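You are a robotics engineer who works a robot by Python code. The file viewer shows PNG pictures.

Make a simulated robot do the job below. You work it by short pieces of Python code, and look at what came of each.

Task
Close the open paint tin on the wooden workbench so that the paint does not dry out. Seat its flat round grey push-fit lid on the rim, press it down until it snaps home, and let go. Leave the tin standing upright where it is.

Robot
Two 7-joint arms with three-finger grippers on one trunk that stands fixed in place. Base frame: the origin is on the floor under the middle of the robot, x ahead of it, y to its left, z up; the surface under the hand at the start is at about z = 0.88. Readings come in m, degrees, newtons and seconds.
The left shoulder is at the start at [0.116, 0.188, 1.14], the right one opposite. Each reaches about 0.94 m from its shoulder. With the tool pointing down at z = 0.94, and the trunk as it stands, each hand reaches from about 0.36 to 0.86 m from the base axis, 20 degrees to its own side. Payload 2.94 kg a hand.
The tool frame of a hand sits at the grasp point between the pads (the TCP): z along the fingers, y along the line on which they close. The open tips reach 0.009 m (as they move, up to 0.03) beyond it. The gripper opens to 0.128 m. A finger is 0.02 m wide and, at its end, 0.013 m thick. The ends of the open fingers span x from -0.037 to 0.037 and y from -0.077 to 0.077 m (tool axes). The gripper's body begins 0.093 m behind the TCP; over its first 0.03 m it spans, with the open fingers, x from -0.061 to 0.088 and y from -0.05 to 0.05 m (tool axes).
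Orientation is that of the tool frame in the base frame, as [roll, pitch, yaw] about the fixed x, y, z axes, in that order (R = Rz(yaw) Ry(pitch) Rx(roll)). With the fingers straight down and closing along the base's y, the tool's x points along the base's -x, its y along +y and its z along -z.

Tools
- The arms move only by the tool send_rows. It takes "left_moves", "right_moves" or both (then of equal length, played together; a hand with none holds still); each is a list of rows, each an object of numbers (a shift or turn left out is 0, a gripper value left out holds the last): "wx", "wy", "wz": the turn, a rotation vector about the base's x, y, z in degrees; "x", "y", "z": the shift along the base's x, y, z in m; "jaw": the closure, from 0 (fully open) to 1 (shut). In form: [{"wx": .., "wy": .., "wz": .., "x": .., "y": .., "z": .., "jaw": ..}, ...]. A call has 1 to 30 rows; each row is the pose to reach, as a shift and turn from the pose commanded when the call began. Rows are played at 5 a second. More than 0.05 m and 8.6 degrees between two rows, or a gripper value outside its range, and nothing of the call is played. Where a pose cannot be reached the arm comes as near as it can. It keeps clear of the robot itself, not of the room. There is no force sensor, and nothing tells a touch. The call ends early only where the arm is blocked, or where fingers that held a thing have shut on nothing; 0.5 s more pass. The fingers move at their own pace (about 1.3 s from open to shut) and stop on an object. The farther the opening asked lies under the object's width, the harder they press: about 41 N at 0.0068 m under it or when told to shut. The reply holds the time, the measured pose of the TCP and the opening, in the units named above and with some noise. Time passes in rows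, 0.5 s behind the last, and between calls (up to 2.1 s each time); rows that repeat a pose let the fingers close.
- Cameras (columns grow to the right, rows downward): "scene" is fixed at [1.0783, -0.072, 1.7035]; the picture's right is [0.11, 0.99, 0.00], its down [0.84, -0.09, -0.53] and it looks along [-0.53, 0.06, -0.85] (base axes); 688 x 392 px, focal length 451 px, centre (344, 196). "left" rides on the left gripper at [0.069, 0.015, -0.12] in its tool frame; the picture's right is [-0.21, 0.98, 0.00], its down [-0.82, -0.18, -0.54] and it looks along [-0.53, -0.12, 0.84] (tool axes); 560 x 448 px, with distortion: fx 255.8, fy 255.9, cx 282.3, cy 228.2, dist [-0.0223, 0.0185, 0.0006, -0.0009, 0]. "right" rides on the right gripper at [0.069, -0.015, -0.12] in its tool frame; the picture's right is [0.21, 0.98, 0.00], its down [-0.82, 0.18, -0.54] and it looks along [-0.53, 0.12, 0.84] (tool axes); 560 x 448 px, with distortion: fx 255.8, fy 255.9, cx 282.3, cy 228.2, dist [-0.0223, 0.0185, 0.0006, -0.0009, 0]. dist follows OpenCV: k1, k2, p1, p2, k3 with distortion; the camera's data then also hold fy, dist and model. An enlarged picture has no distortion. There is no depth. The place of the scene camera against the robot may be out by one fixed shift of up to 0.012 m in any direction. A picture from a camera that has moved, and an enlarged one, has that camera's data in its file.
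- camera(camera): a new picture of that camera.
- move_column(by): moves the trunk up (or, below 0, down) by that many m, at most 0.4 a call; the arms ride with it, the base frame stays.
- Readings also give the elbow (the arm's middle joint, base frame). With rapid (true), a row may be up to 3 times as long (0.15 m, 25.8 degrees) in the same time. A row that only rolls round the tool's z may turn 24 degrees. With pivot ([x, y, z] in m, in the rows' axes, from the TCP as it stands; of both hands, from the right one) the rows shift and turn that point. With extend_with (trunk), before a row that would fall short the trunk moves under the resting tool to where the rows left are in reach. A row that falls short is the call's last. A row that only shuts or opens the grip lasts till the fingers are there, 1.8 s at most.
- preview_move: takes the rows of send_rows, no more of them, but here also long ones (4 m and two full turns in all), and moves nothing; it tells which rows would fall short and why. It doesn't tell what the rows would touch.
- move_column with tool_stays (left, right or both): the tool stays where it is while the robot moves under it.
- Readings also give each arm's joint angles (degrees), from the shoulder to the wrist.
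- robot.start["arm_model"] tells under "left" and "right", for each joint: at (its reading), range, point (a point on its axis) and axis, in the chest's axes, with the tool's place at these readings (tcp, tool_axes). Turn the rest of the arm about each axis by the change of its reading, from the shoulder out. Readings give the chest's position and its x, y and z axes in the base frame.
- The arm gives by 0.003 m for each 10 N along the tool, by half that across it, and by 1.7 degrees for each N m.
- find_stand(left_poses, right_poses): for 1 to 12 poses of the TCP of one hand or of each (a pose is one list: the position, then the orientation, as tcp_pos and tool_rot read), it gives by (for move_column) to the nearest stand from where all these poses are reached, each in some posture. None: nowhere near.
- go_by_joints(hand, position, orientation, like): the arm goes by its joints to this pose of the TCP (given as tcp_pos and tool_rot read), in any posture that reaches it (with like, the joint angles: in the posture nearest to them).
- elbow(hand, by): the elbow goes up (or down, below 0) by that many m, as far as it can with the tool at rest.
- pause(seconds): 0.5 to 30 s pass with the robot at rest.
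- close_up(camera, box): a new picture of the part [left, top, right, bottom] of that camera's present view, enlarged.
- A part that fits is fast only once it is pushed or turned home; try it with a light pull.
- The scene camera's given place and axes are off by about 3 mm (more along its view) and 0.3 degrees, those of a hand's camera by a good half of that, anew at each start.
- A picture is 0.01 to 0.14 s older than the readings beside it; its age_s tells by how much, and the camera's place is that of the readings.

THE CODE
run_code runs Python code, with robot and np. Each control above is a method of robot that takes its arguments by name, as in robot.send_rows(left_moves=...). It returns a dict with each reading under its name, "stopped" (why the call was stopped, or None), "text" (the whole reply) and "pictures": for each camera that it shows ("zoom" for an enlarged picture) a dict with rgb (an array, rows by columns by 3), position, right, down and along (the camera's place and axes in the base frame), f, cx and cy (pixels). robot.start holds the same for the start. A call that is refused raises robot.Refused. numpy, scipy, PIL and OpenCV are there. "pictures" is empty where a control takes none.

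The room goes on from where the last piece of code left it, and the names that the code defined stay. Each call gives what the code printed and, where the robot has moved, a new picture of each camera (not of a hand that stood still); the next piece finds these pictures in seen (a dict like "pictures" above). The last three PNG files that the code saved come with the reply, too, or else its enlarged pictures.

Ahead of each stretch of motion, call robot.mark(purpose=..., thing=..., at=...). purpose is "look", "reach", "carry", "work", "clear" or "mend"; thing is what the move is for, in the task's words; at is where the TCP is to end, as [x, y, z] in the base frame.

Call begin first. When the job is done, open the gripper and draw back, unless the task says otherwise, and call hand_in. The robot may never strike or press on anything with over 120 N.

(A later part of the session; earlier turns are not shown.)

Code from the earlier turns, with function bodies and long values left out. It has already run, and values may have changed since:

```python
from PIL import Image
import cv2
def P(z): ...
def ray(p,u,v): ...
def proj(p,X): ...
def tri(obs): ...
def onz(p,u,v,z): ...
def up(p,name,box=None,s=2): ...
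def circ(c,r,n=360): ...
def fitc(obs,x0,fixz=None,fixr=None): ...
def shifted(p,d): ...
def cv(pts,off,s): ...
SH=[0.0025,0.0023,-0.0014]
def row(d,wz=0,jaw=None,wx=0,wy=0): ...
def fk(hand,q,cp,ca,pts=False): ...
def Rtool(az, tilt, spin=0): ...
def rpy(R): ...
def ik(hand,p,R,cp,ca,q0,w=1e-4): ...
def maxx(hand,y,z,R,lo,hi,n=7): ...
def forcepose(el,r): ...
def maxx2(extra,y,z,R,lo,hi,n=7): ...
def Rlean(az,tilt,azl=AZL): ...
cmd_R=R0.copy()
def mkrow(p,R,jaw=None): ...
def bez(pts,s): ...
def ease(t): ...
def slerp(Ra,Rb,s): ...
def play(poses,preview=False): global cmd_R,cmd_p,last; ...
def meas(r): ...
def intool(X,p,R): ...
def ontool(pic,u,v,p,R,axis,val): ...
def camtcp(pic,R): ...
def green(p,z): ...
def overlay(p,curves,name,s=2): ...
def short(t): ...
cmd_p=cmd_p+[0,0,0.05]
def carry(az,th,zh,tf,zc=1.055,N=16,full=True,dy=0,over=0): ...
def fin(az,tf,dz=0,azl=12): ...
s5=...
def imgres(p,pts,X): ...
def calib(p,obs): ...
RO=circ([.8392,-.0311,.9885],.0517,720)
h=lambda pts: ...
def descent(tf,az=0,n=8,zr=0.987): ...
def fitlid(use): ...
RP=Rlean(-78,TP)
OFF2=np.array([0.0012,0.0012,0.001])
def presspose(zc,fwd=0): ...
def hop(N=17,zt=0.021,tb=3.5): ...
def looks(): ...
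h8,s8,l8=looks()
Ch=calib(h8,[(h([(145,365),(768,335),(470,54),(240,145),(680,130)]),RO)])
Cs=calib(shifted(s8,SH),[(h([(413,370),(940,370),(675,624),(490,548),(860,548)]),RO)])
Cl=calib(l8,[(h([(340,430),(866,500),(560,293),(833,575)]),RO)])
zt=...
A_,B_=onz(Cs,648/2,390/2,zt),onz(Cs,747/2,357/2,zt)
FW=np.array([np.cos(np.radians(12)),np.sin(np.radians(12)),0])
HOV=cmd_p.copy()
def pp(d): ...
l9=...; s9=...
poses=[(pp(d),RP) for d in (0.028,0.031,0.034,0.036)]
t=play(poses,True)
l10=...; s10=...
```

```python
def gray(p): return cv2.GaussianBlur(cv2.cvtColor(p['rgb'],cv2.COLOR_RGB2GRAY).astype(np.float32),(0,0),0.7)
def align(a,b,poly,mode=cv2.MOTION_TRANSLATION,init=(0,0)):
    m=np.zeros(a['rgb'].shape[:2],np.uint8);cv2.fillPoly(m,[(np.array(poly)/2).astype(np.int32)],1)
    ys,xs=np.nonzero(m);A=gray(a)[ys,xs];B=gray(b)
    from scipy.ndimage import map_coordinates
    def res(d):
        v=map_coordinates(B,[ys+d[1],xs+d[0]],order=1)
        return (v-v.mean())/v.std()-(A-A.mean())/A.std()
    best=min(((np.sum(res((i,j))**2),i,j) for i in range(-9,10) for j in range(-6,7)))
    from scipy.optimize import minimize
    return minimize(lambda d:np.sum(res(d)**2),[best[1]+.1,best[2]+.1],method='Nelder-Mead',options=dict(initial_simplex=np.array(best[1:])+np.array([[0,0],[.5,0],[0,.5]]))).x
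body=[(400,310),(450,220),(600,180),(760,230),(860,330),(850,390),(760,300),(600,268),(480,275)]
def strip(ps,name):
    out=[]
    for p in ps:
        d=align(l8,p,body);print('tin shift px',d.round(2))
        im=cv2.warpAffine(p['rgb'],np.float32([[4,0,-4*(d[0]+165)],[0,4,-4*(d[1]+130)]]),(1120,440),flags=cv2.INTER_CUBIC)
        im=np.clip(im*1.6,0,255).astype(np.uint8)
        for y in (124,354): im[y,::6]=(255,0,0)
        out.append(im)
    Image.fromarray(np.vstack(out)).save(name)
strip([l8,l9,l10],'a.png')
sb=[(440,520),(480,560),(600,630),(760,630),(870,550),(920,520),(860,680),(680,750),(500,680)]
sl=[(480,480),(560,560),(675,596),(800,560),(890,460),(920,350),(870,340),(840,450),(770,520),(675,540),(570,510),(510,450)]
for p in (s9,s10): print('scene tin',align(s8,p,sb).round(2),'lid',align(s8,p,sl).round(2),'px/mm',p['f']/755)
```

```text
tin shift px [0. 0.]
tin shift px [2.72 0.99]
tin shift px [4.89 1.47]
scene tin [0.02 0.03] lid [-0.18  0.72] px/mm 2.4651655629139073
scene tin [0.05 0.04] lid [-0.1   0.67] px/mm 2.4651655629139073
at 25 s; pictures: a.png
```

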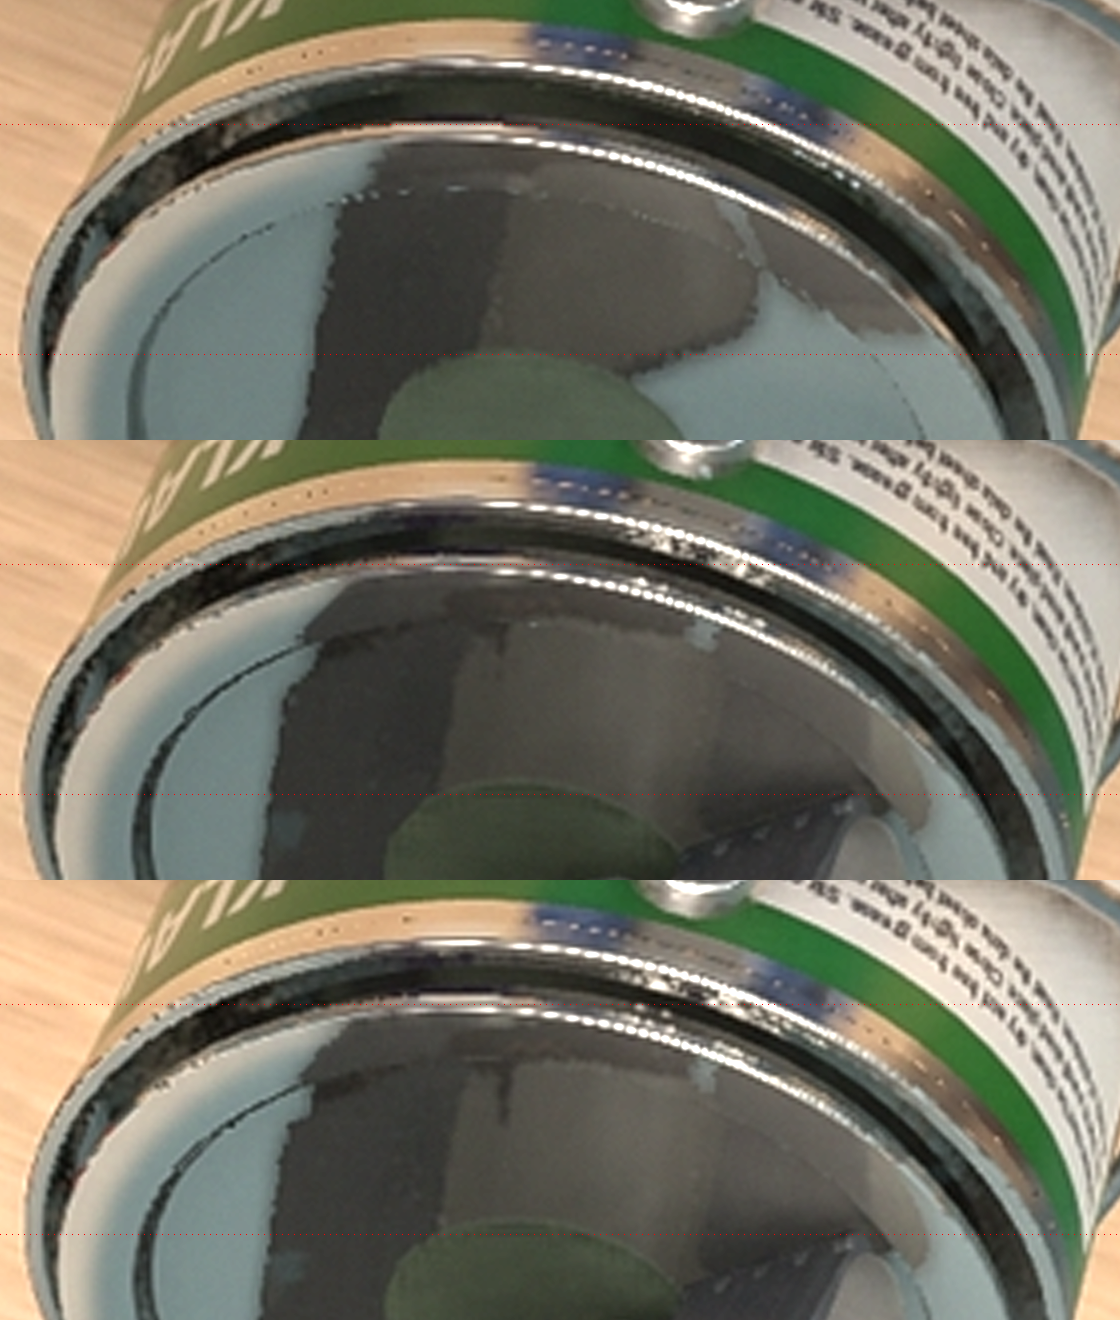

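```python
SD=np.array([np.sin(np.radians(12)),-np.cos(np.radians(12)),0])
poses=[(pp(d),RP) for d in (0.033,0.027,0.021,0.0176)]+[(pp(0.0176)+SD*k,RP) for k in (0.0015,0.003)]
t=play(poses,True);print(t)
robot.mark(purpose='work',thing='lid',at=[float(x) for x in poses[-1][0]])
r11=play(poses)
h11,s11,l11=looks()
fg=[(470,220),(600,200),(760,150),(880,140),(885,330),(780,365),(520,450),(490,400)]
print('scene tin',align(s8,s11,sb).round(2),'lid',align(s8,s11,sl).round(2),'fingers',align(s10,s11,fg).round(2))
strip([l8,l10,l11],'a.png');up(s11,'b.png');up(h11,'c.png')
```

```text
every row is in reach
time_s: 26.2
left_tcp_pos: [0.5204, 0.2208, 1.2388]
left_tool_rot: [180.0, 0.2, 180.0]
left_gripper_width: 0.1279
left_joint angles: [133.7, 81.3, -64.0, 98.6, 115.5, -115.4, 55.1]
left_elbow: [0.3251, 0.4508, 1.3197]
right_tcp_pos: [0.835, -0.032, 1.0183]
right_tool_rot: [165.8, 0.0, 102.1]
right_gripper_width: 0.0
right_joint angles: [114.3, 24.4, -33.6, 33.1, -131.3, 92.9, -76.9]
right_elbow: [0.4719, -0.1667, 1.1691]
right joints allow a turn about the tool's z of: [250.0, -90.0]
trunk travel left (down, up): [-0.383, 0.164]
chest position: [0.0582, -0.0003, 1.1753]
chest axes: [[0.8659, 0.0, -0.5002], [0.0, 1.0, -0.0001], [0.5002, 0.0001, 0.8659]]
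cmd [ 0.836  -0.0358  1.0162] [166.   0. 102.]
scene tin [0.04 0.04] lid [-0.28  0.85] fingers [-1.7   3.74]
tin shift px [0. 0.]
tin shift px [4.89 1.47]
tin shift px [ 1.08 -0.93]
at 26 s; pictures: scene, left, a.png, b.png, c.png
```

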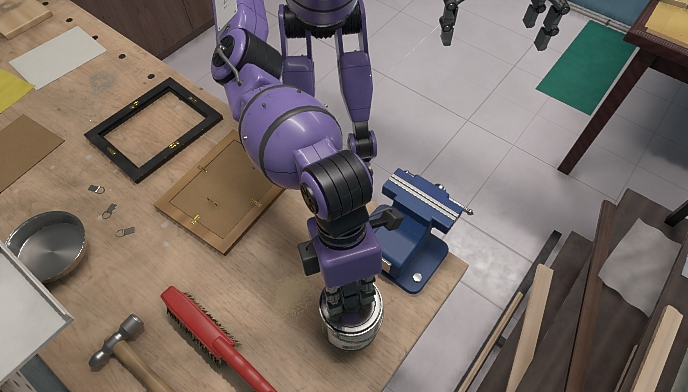

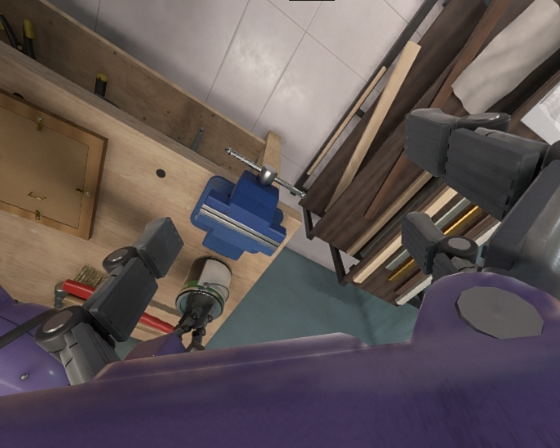

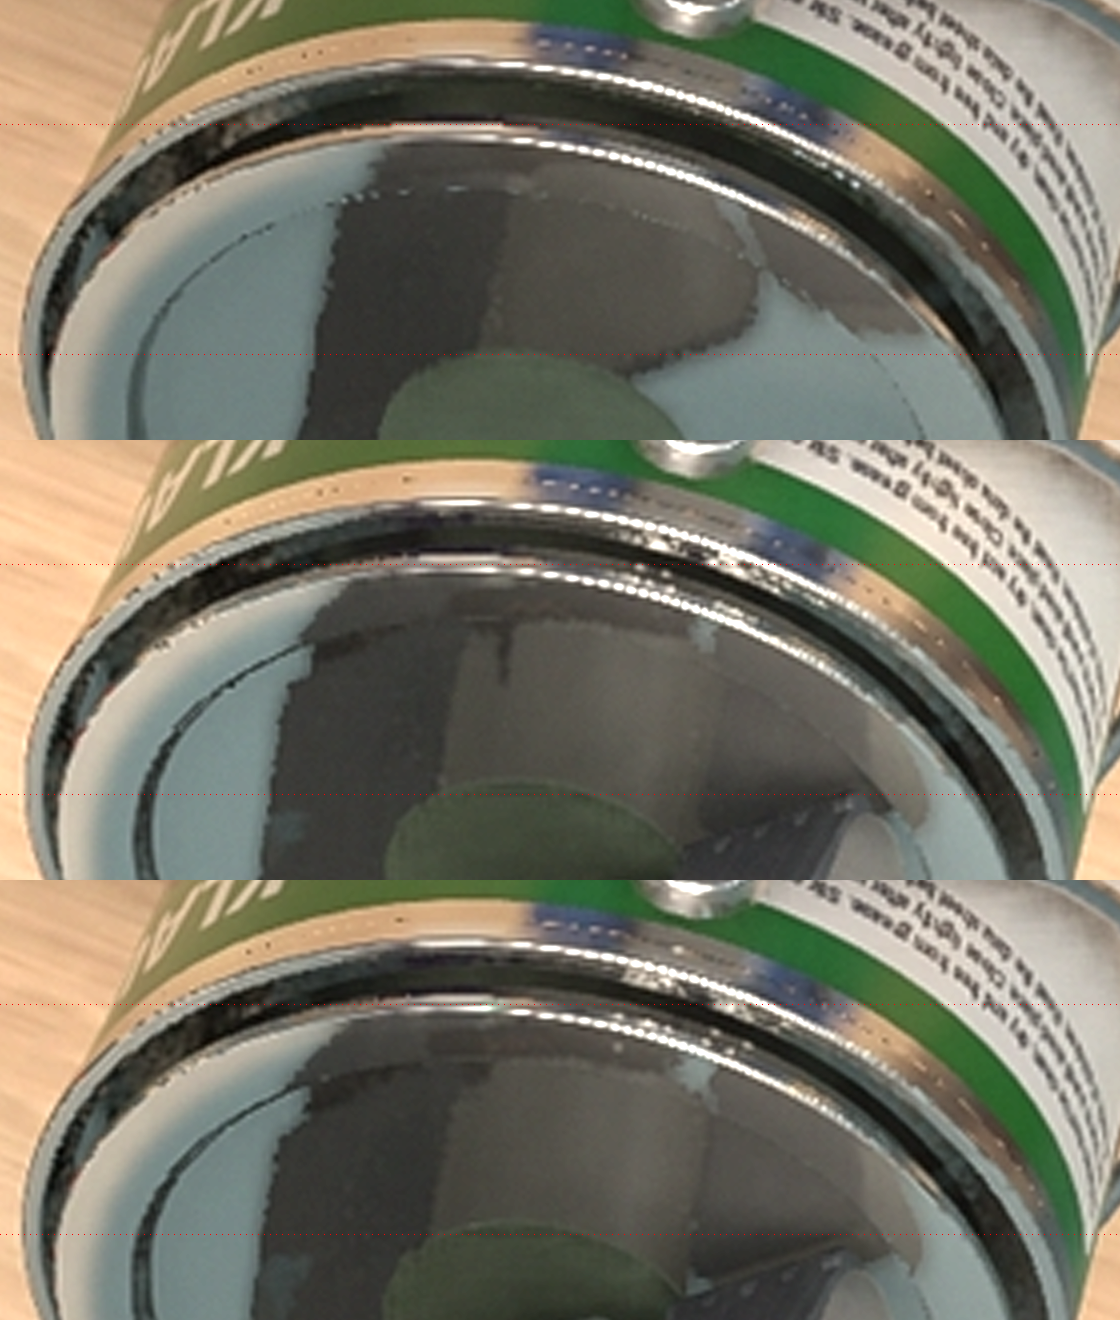

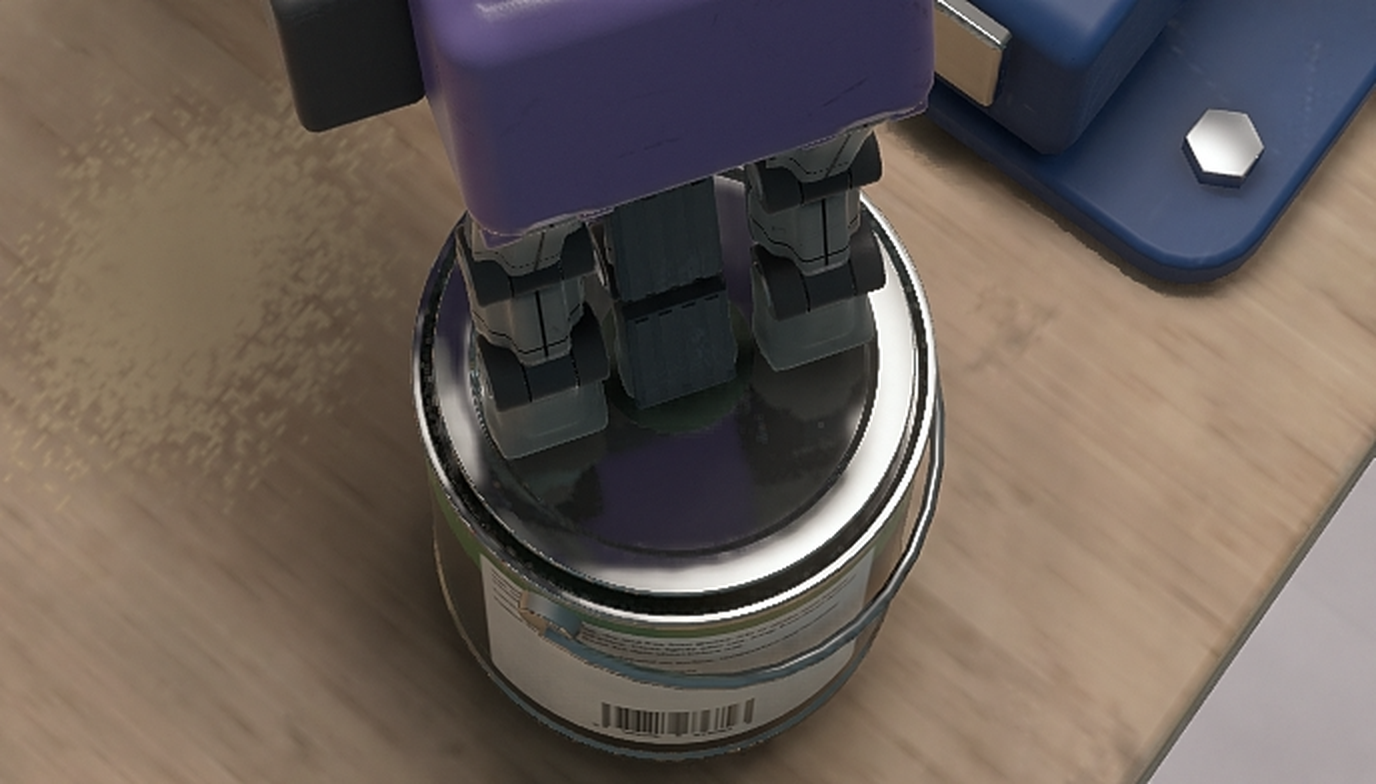

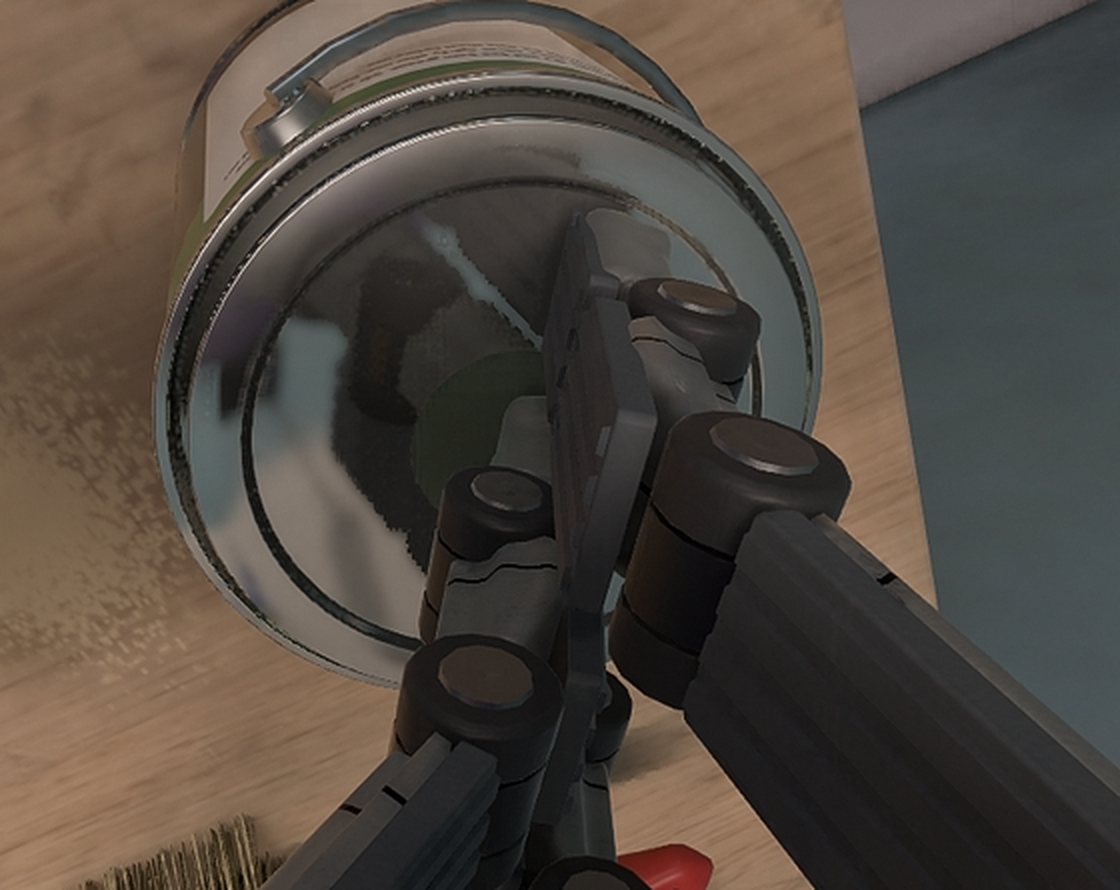

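```python
st=cmd_p.copy(); end=np.array([0.64,-0.17,1.13]);N=14
poses=[(bez([st,st+[-0.018,-0.003,0.06],[0.76,-0.09,1.12],end],ease(i/N)),RP,float(1-np.clip((i-4)/7,0,1))) for i in range(1,N+1)]
t=play(poses,True);print(t);print(np.round([p[0] for p in poses],3)[:7])
if t.startswith('every'):
    robot.mark(purpose='clear',thing='lid',at=[float(x) for x in end])
    r12=play(poses)
    s12=P(robot.close_up(camera='scene',box=[295,260,410,355]));l12=P(robot.close_up(camera='left',box=[145,262,245,345]))
    print('scene tin',align(s5,s12,[(480,640),(600,650),(760,650),(870,600),(860,680),(680,750),(500,680)]).round(2),'lid',align(s8,s12,sl).round(2))
    strip([l8,l10,l12],'a.png');up(s12,'b.png');up(l12,'c.png')
```

```text
every row is in reach
[[ 0.835 -0.036  1.019]
 [ 0.833 -0.037  1.026]
 [ 0.828 -0.039  1.037]
 [ 0.82  -0.043  1.05 ]
 [ 0.809 -0.05   1.064]
 [ 0.795 -0.061  1.078]
 [ 0.776 -0.074  1.092]]
time_s: 29.7
left_tcp_pos: [0.5206, 0.2207, 1.2383]
left_tool_rot: [-180.0, -0.1, -179.9]
left_gripper_width: 0.1279
left_joint angles: [133.6, 81.3, -64.0, 98.6, 115.5, -115.4, 55.1]
left_elbow: [0.3274, 0.4511, 1.32]
right_tcp_pos: [0.6391, -0.1684, 1.1281]
right_tool_rot: [165.6, 0.2, 101.8]
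right_gripper_width: 0.1279
right_joint angles: [111.8, 70.4, -50.9, 98.1, -90.3, 101.1, -48.1]
right_elbow: [0.3888, -0.4268, 1.2317]
right joints allow a turn about the tool's z of: [220.0, -120.0]
trunk travel left (down, up): [-0.383, 0.164]
chest position: [0.0584, -0.0006, 1.1752]
chest axes: [[0.8658, 0.0, -0.5005], [0.0, 1.0, 0.0], [0.5005, -0.0001, 0.8658]]
cmd [ 0.64 -0.17  1.13] [166.   0. 102.]
scene tin [-0.01  0.  ] lid [0.28 0.54]
tin shift px [0. 0.]
tin shift px [4.89 1.47]
tin shift px [0.66 0.21]
at 30 s; pictures: scene, right, a.png, b.png, c.png
```

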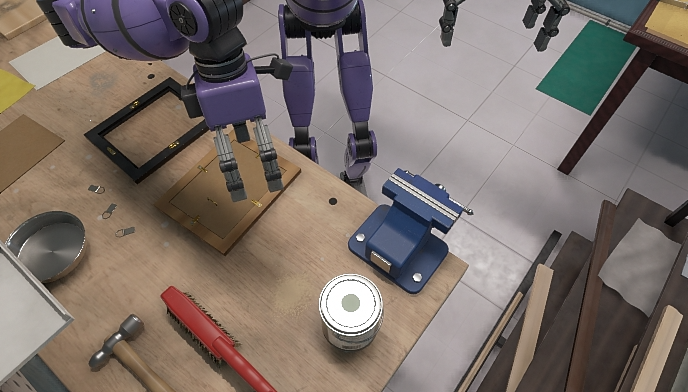

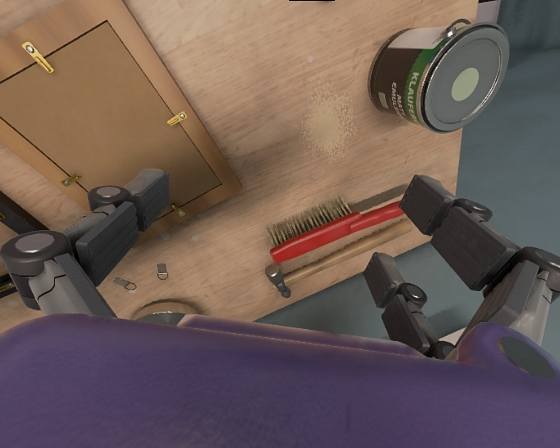

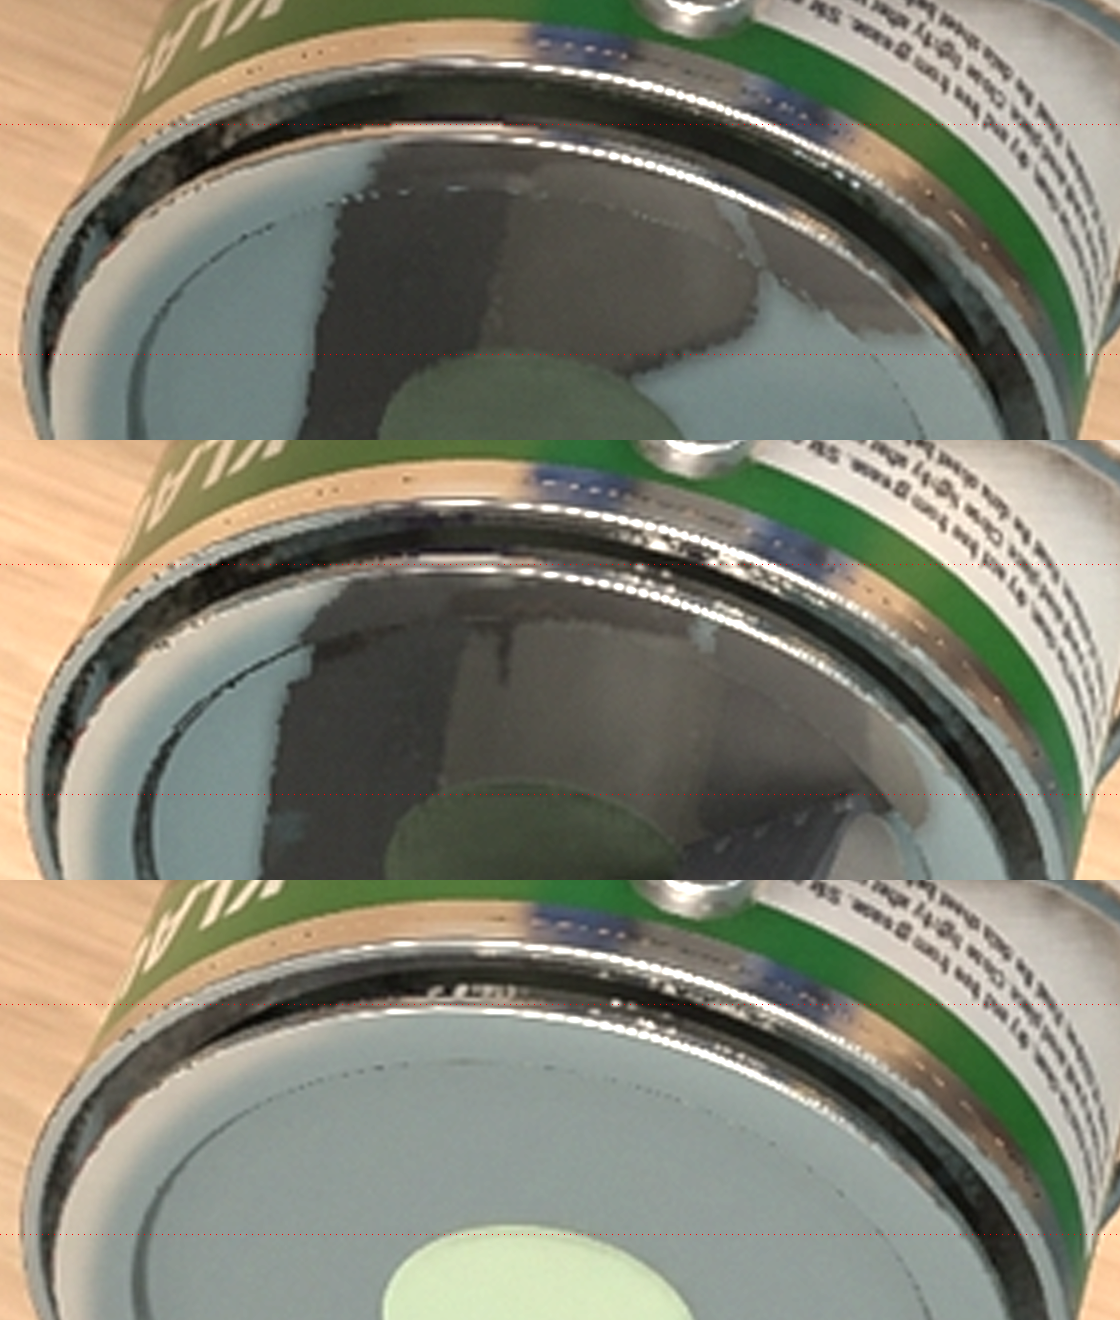

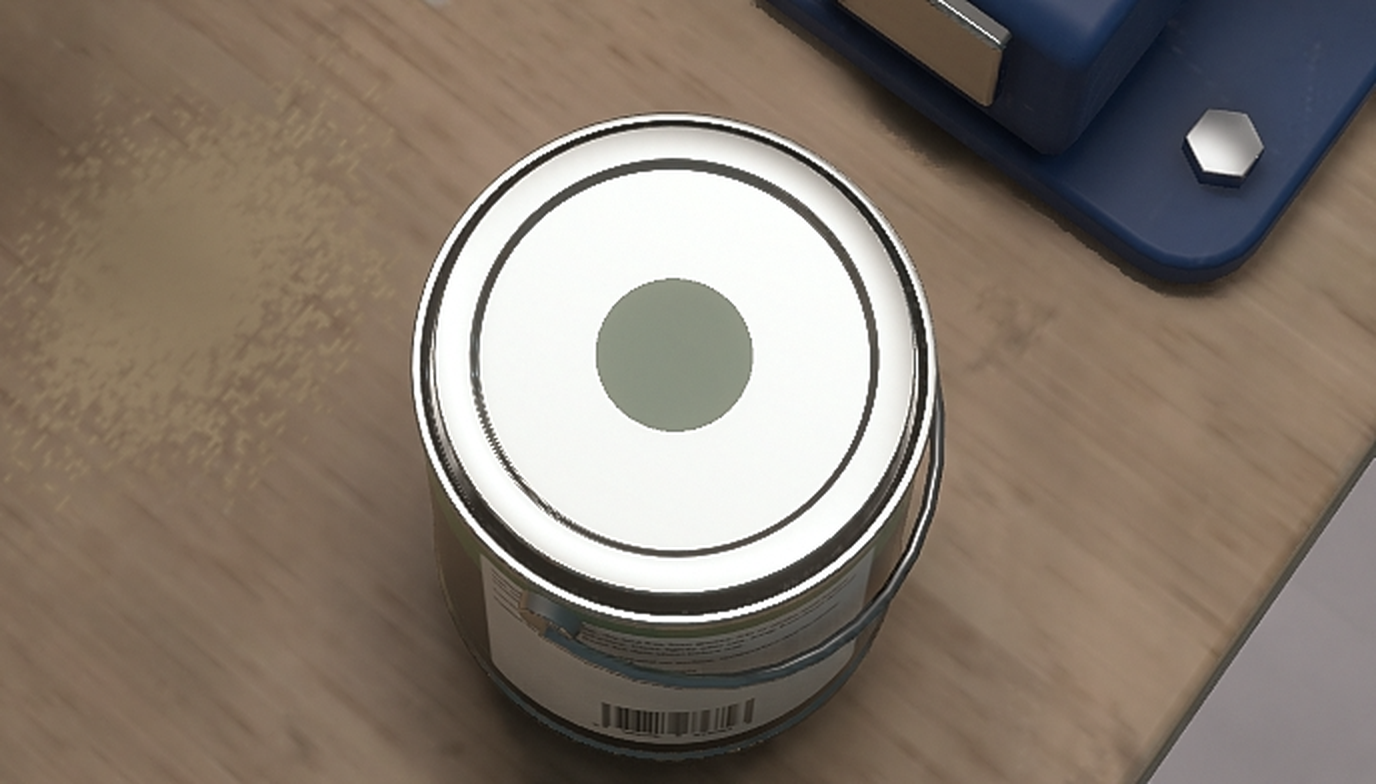

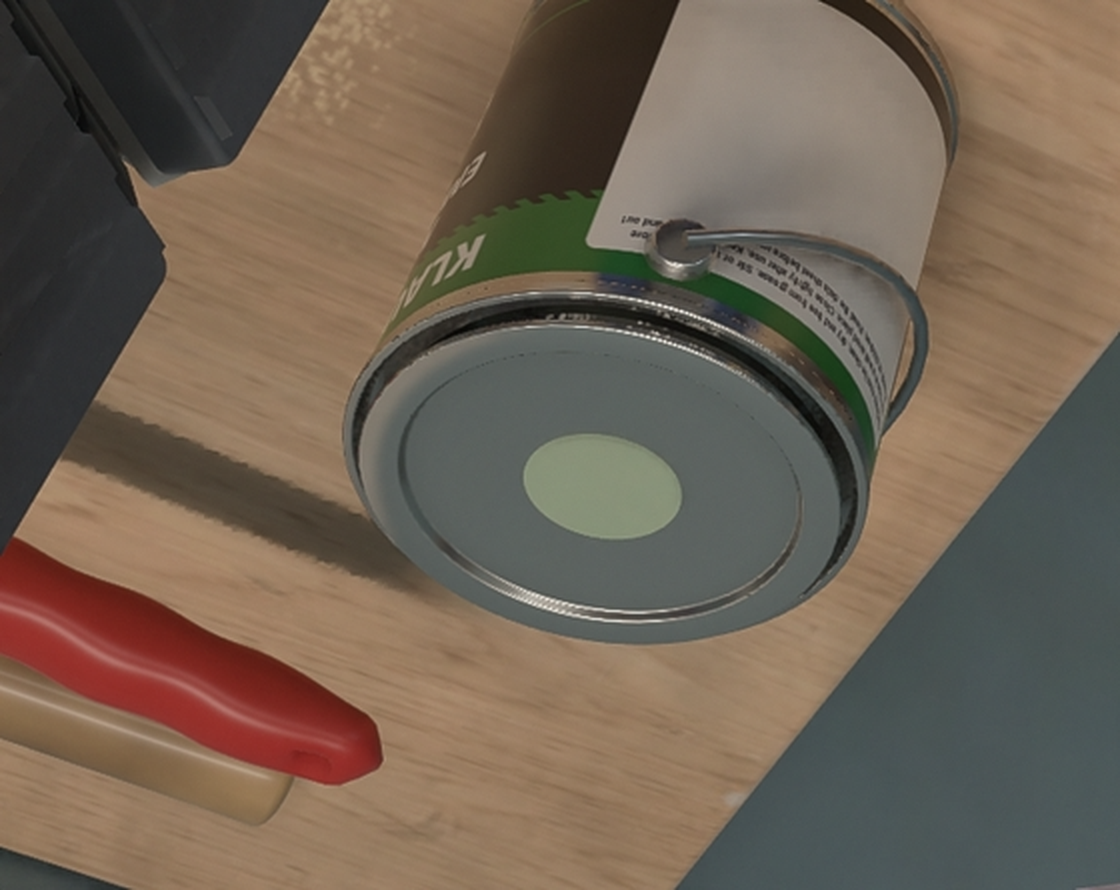

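```python
h12=P(robot.close_up(camera='right',box=[405,10,525,145]));up(h12,'a.png')
```

```text
at 30 s; pictures: a.png
```

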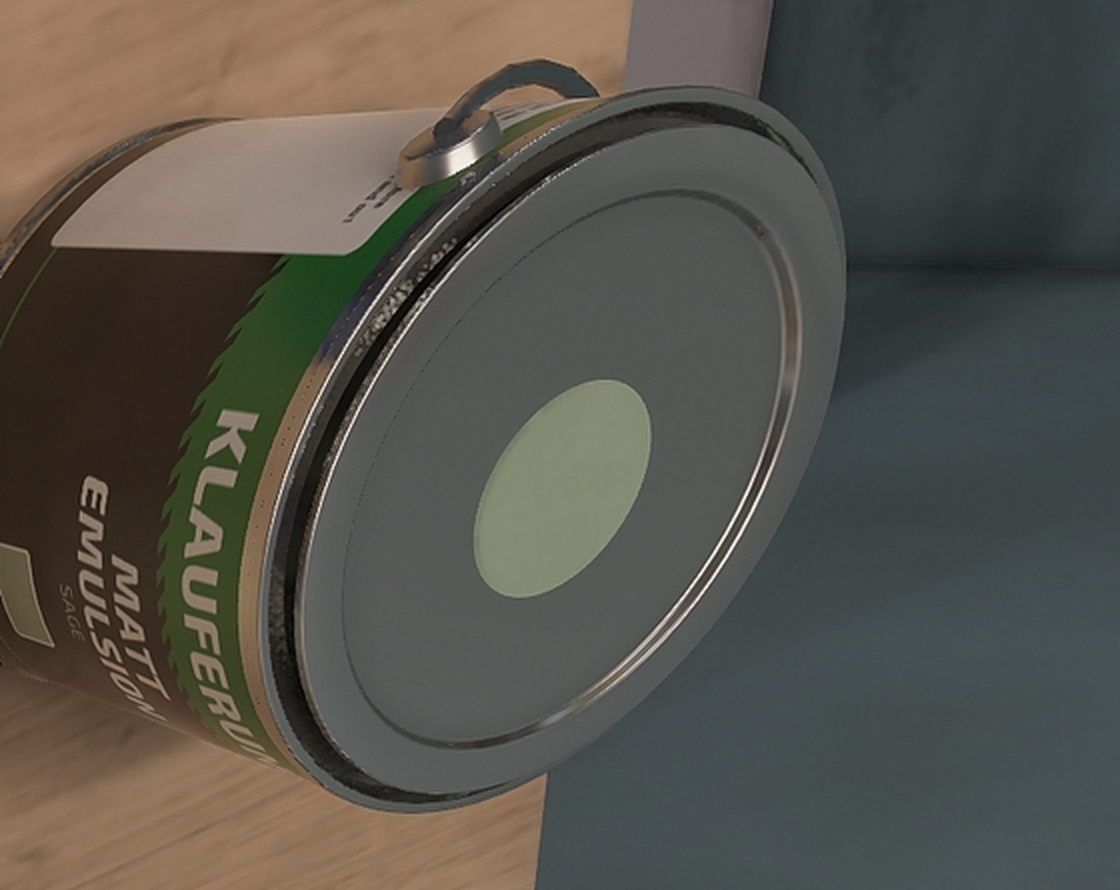

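Request:
hand_in()

```text
Handed in.
```

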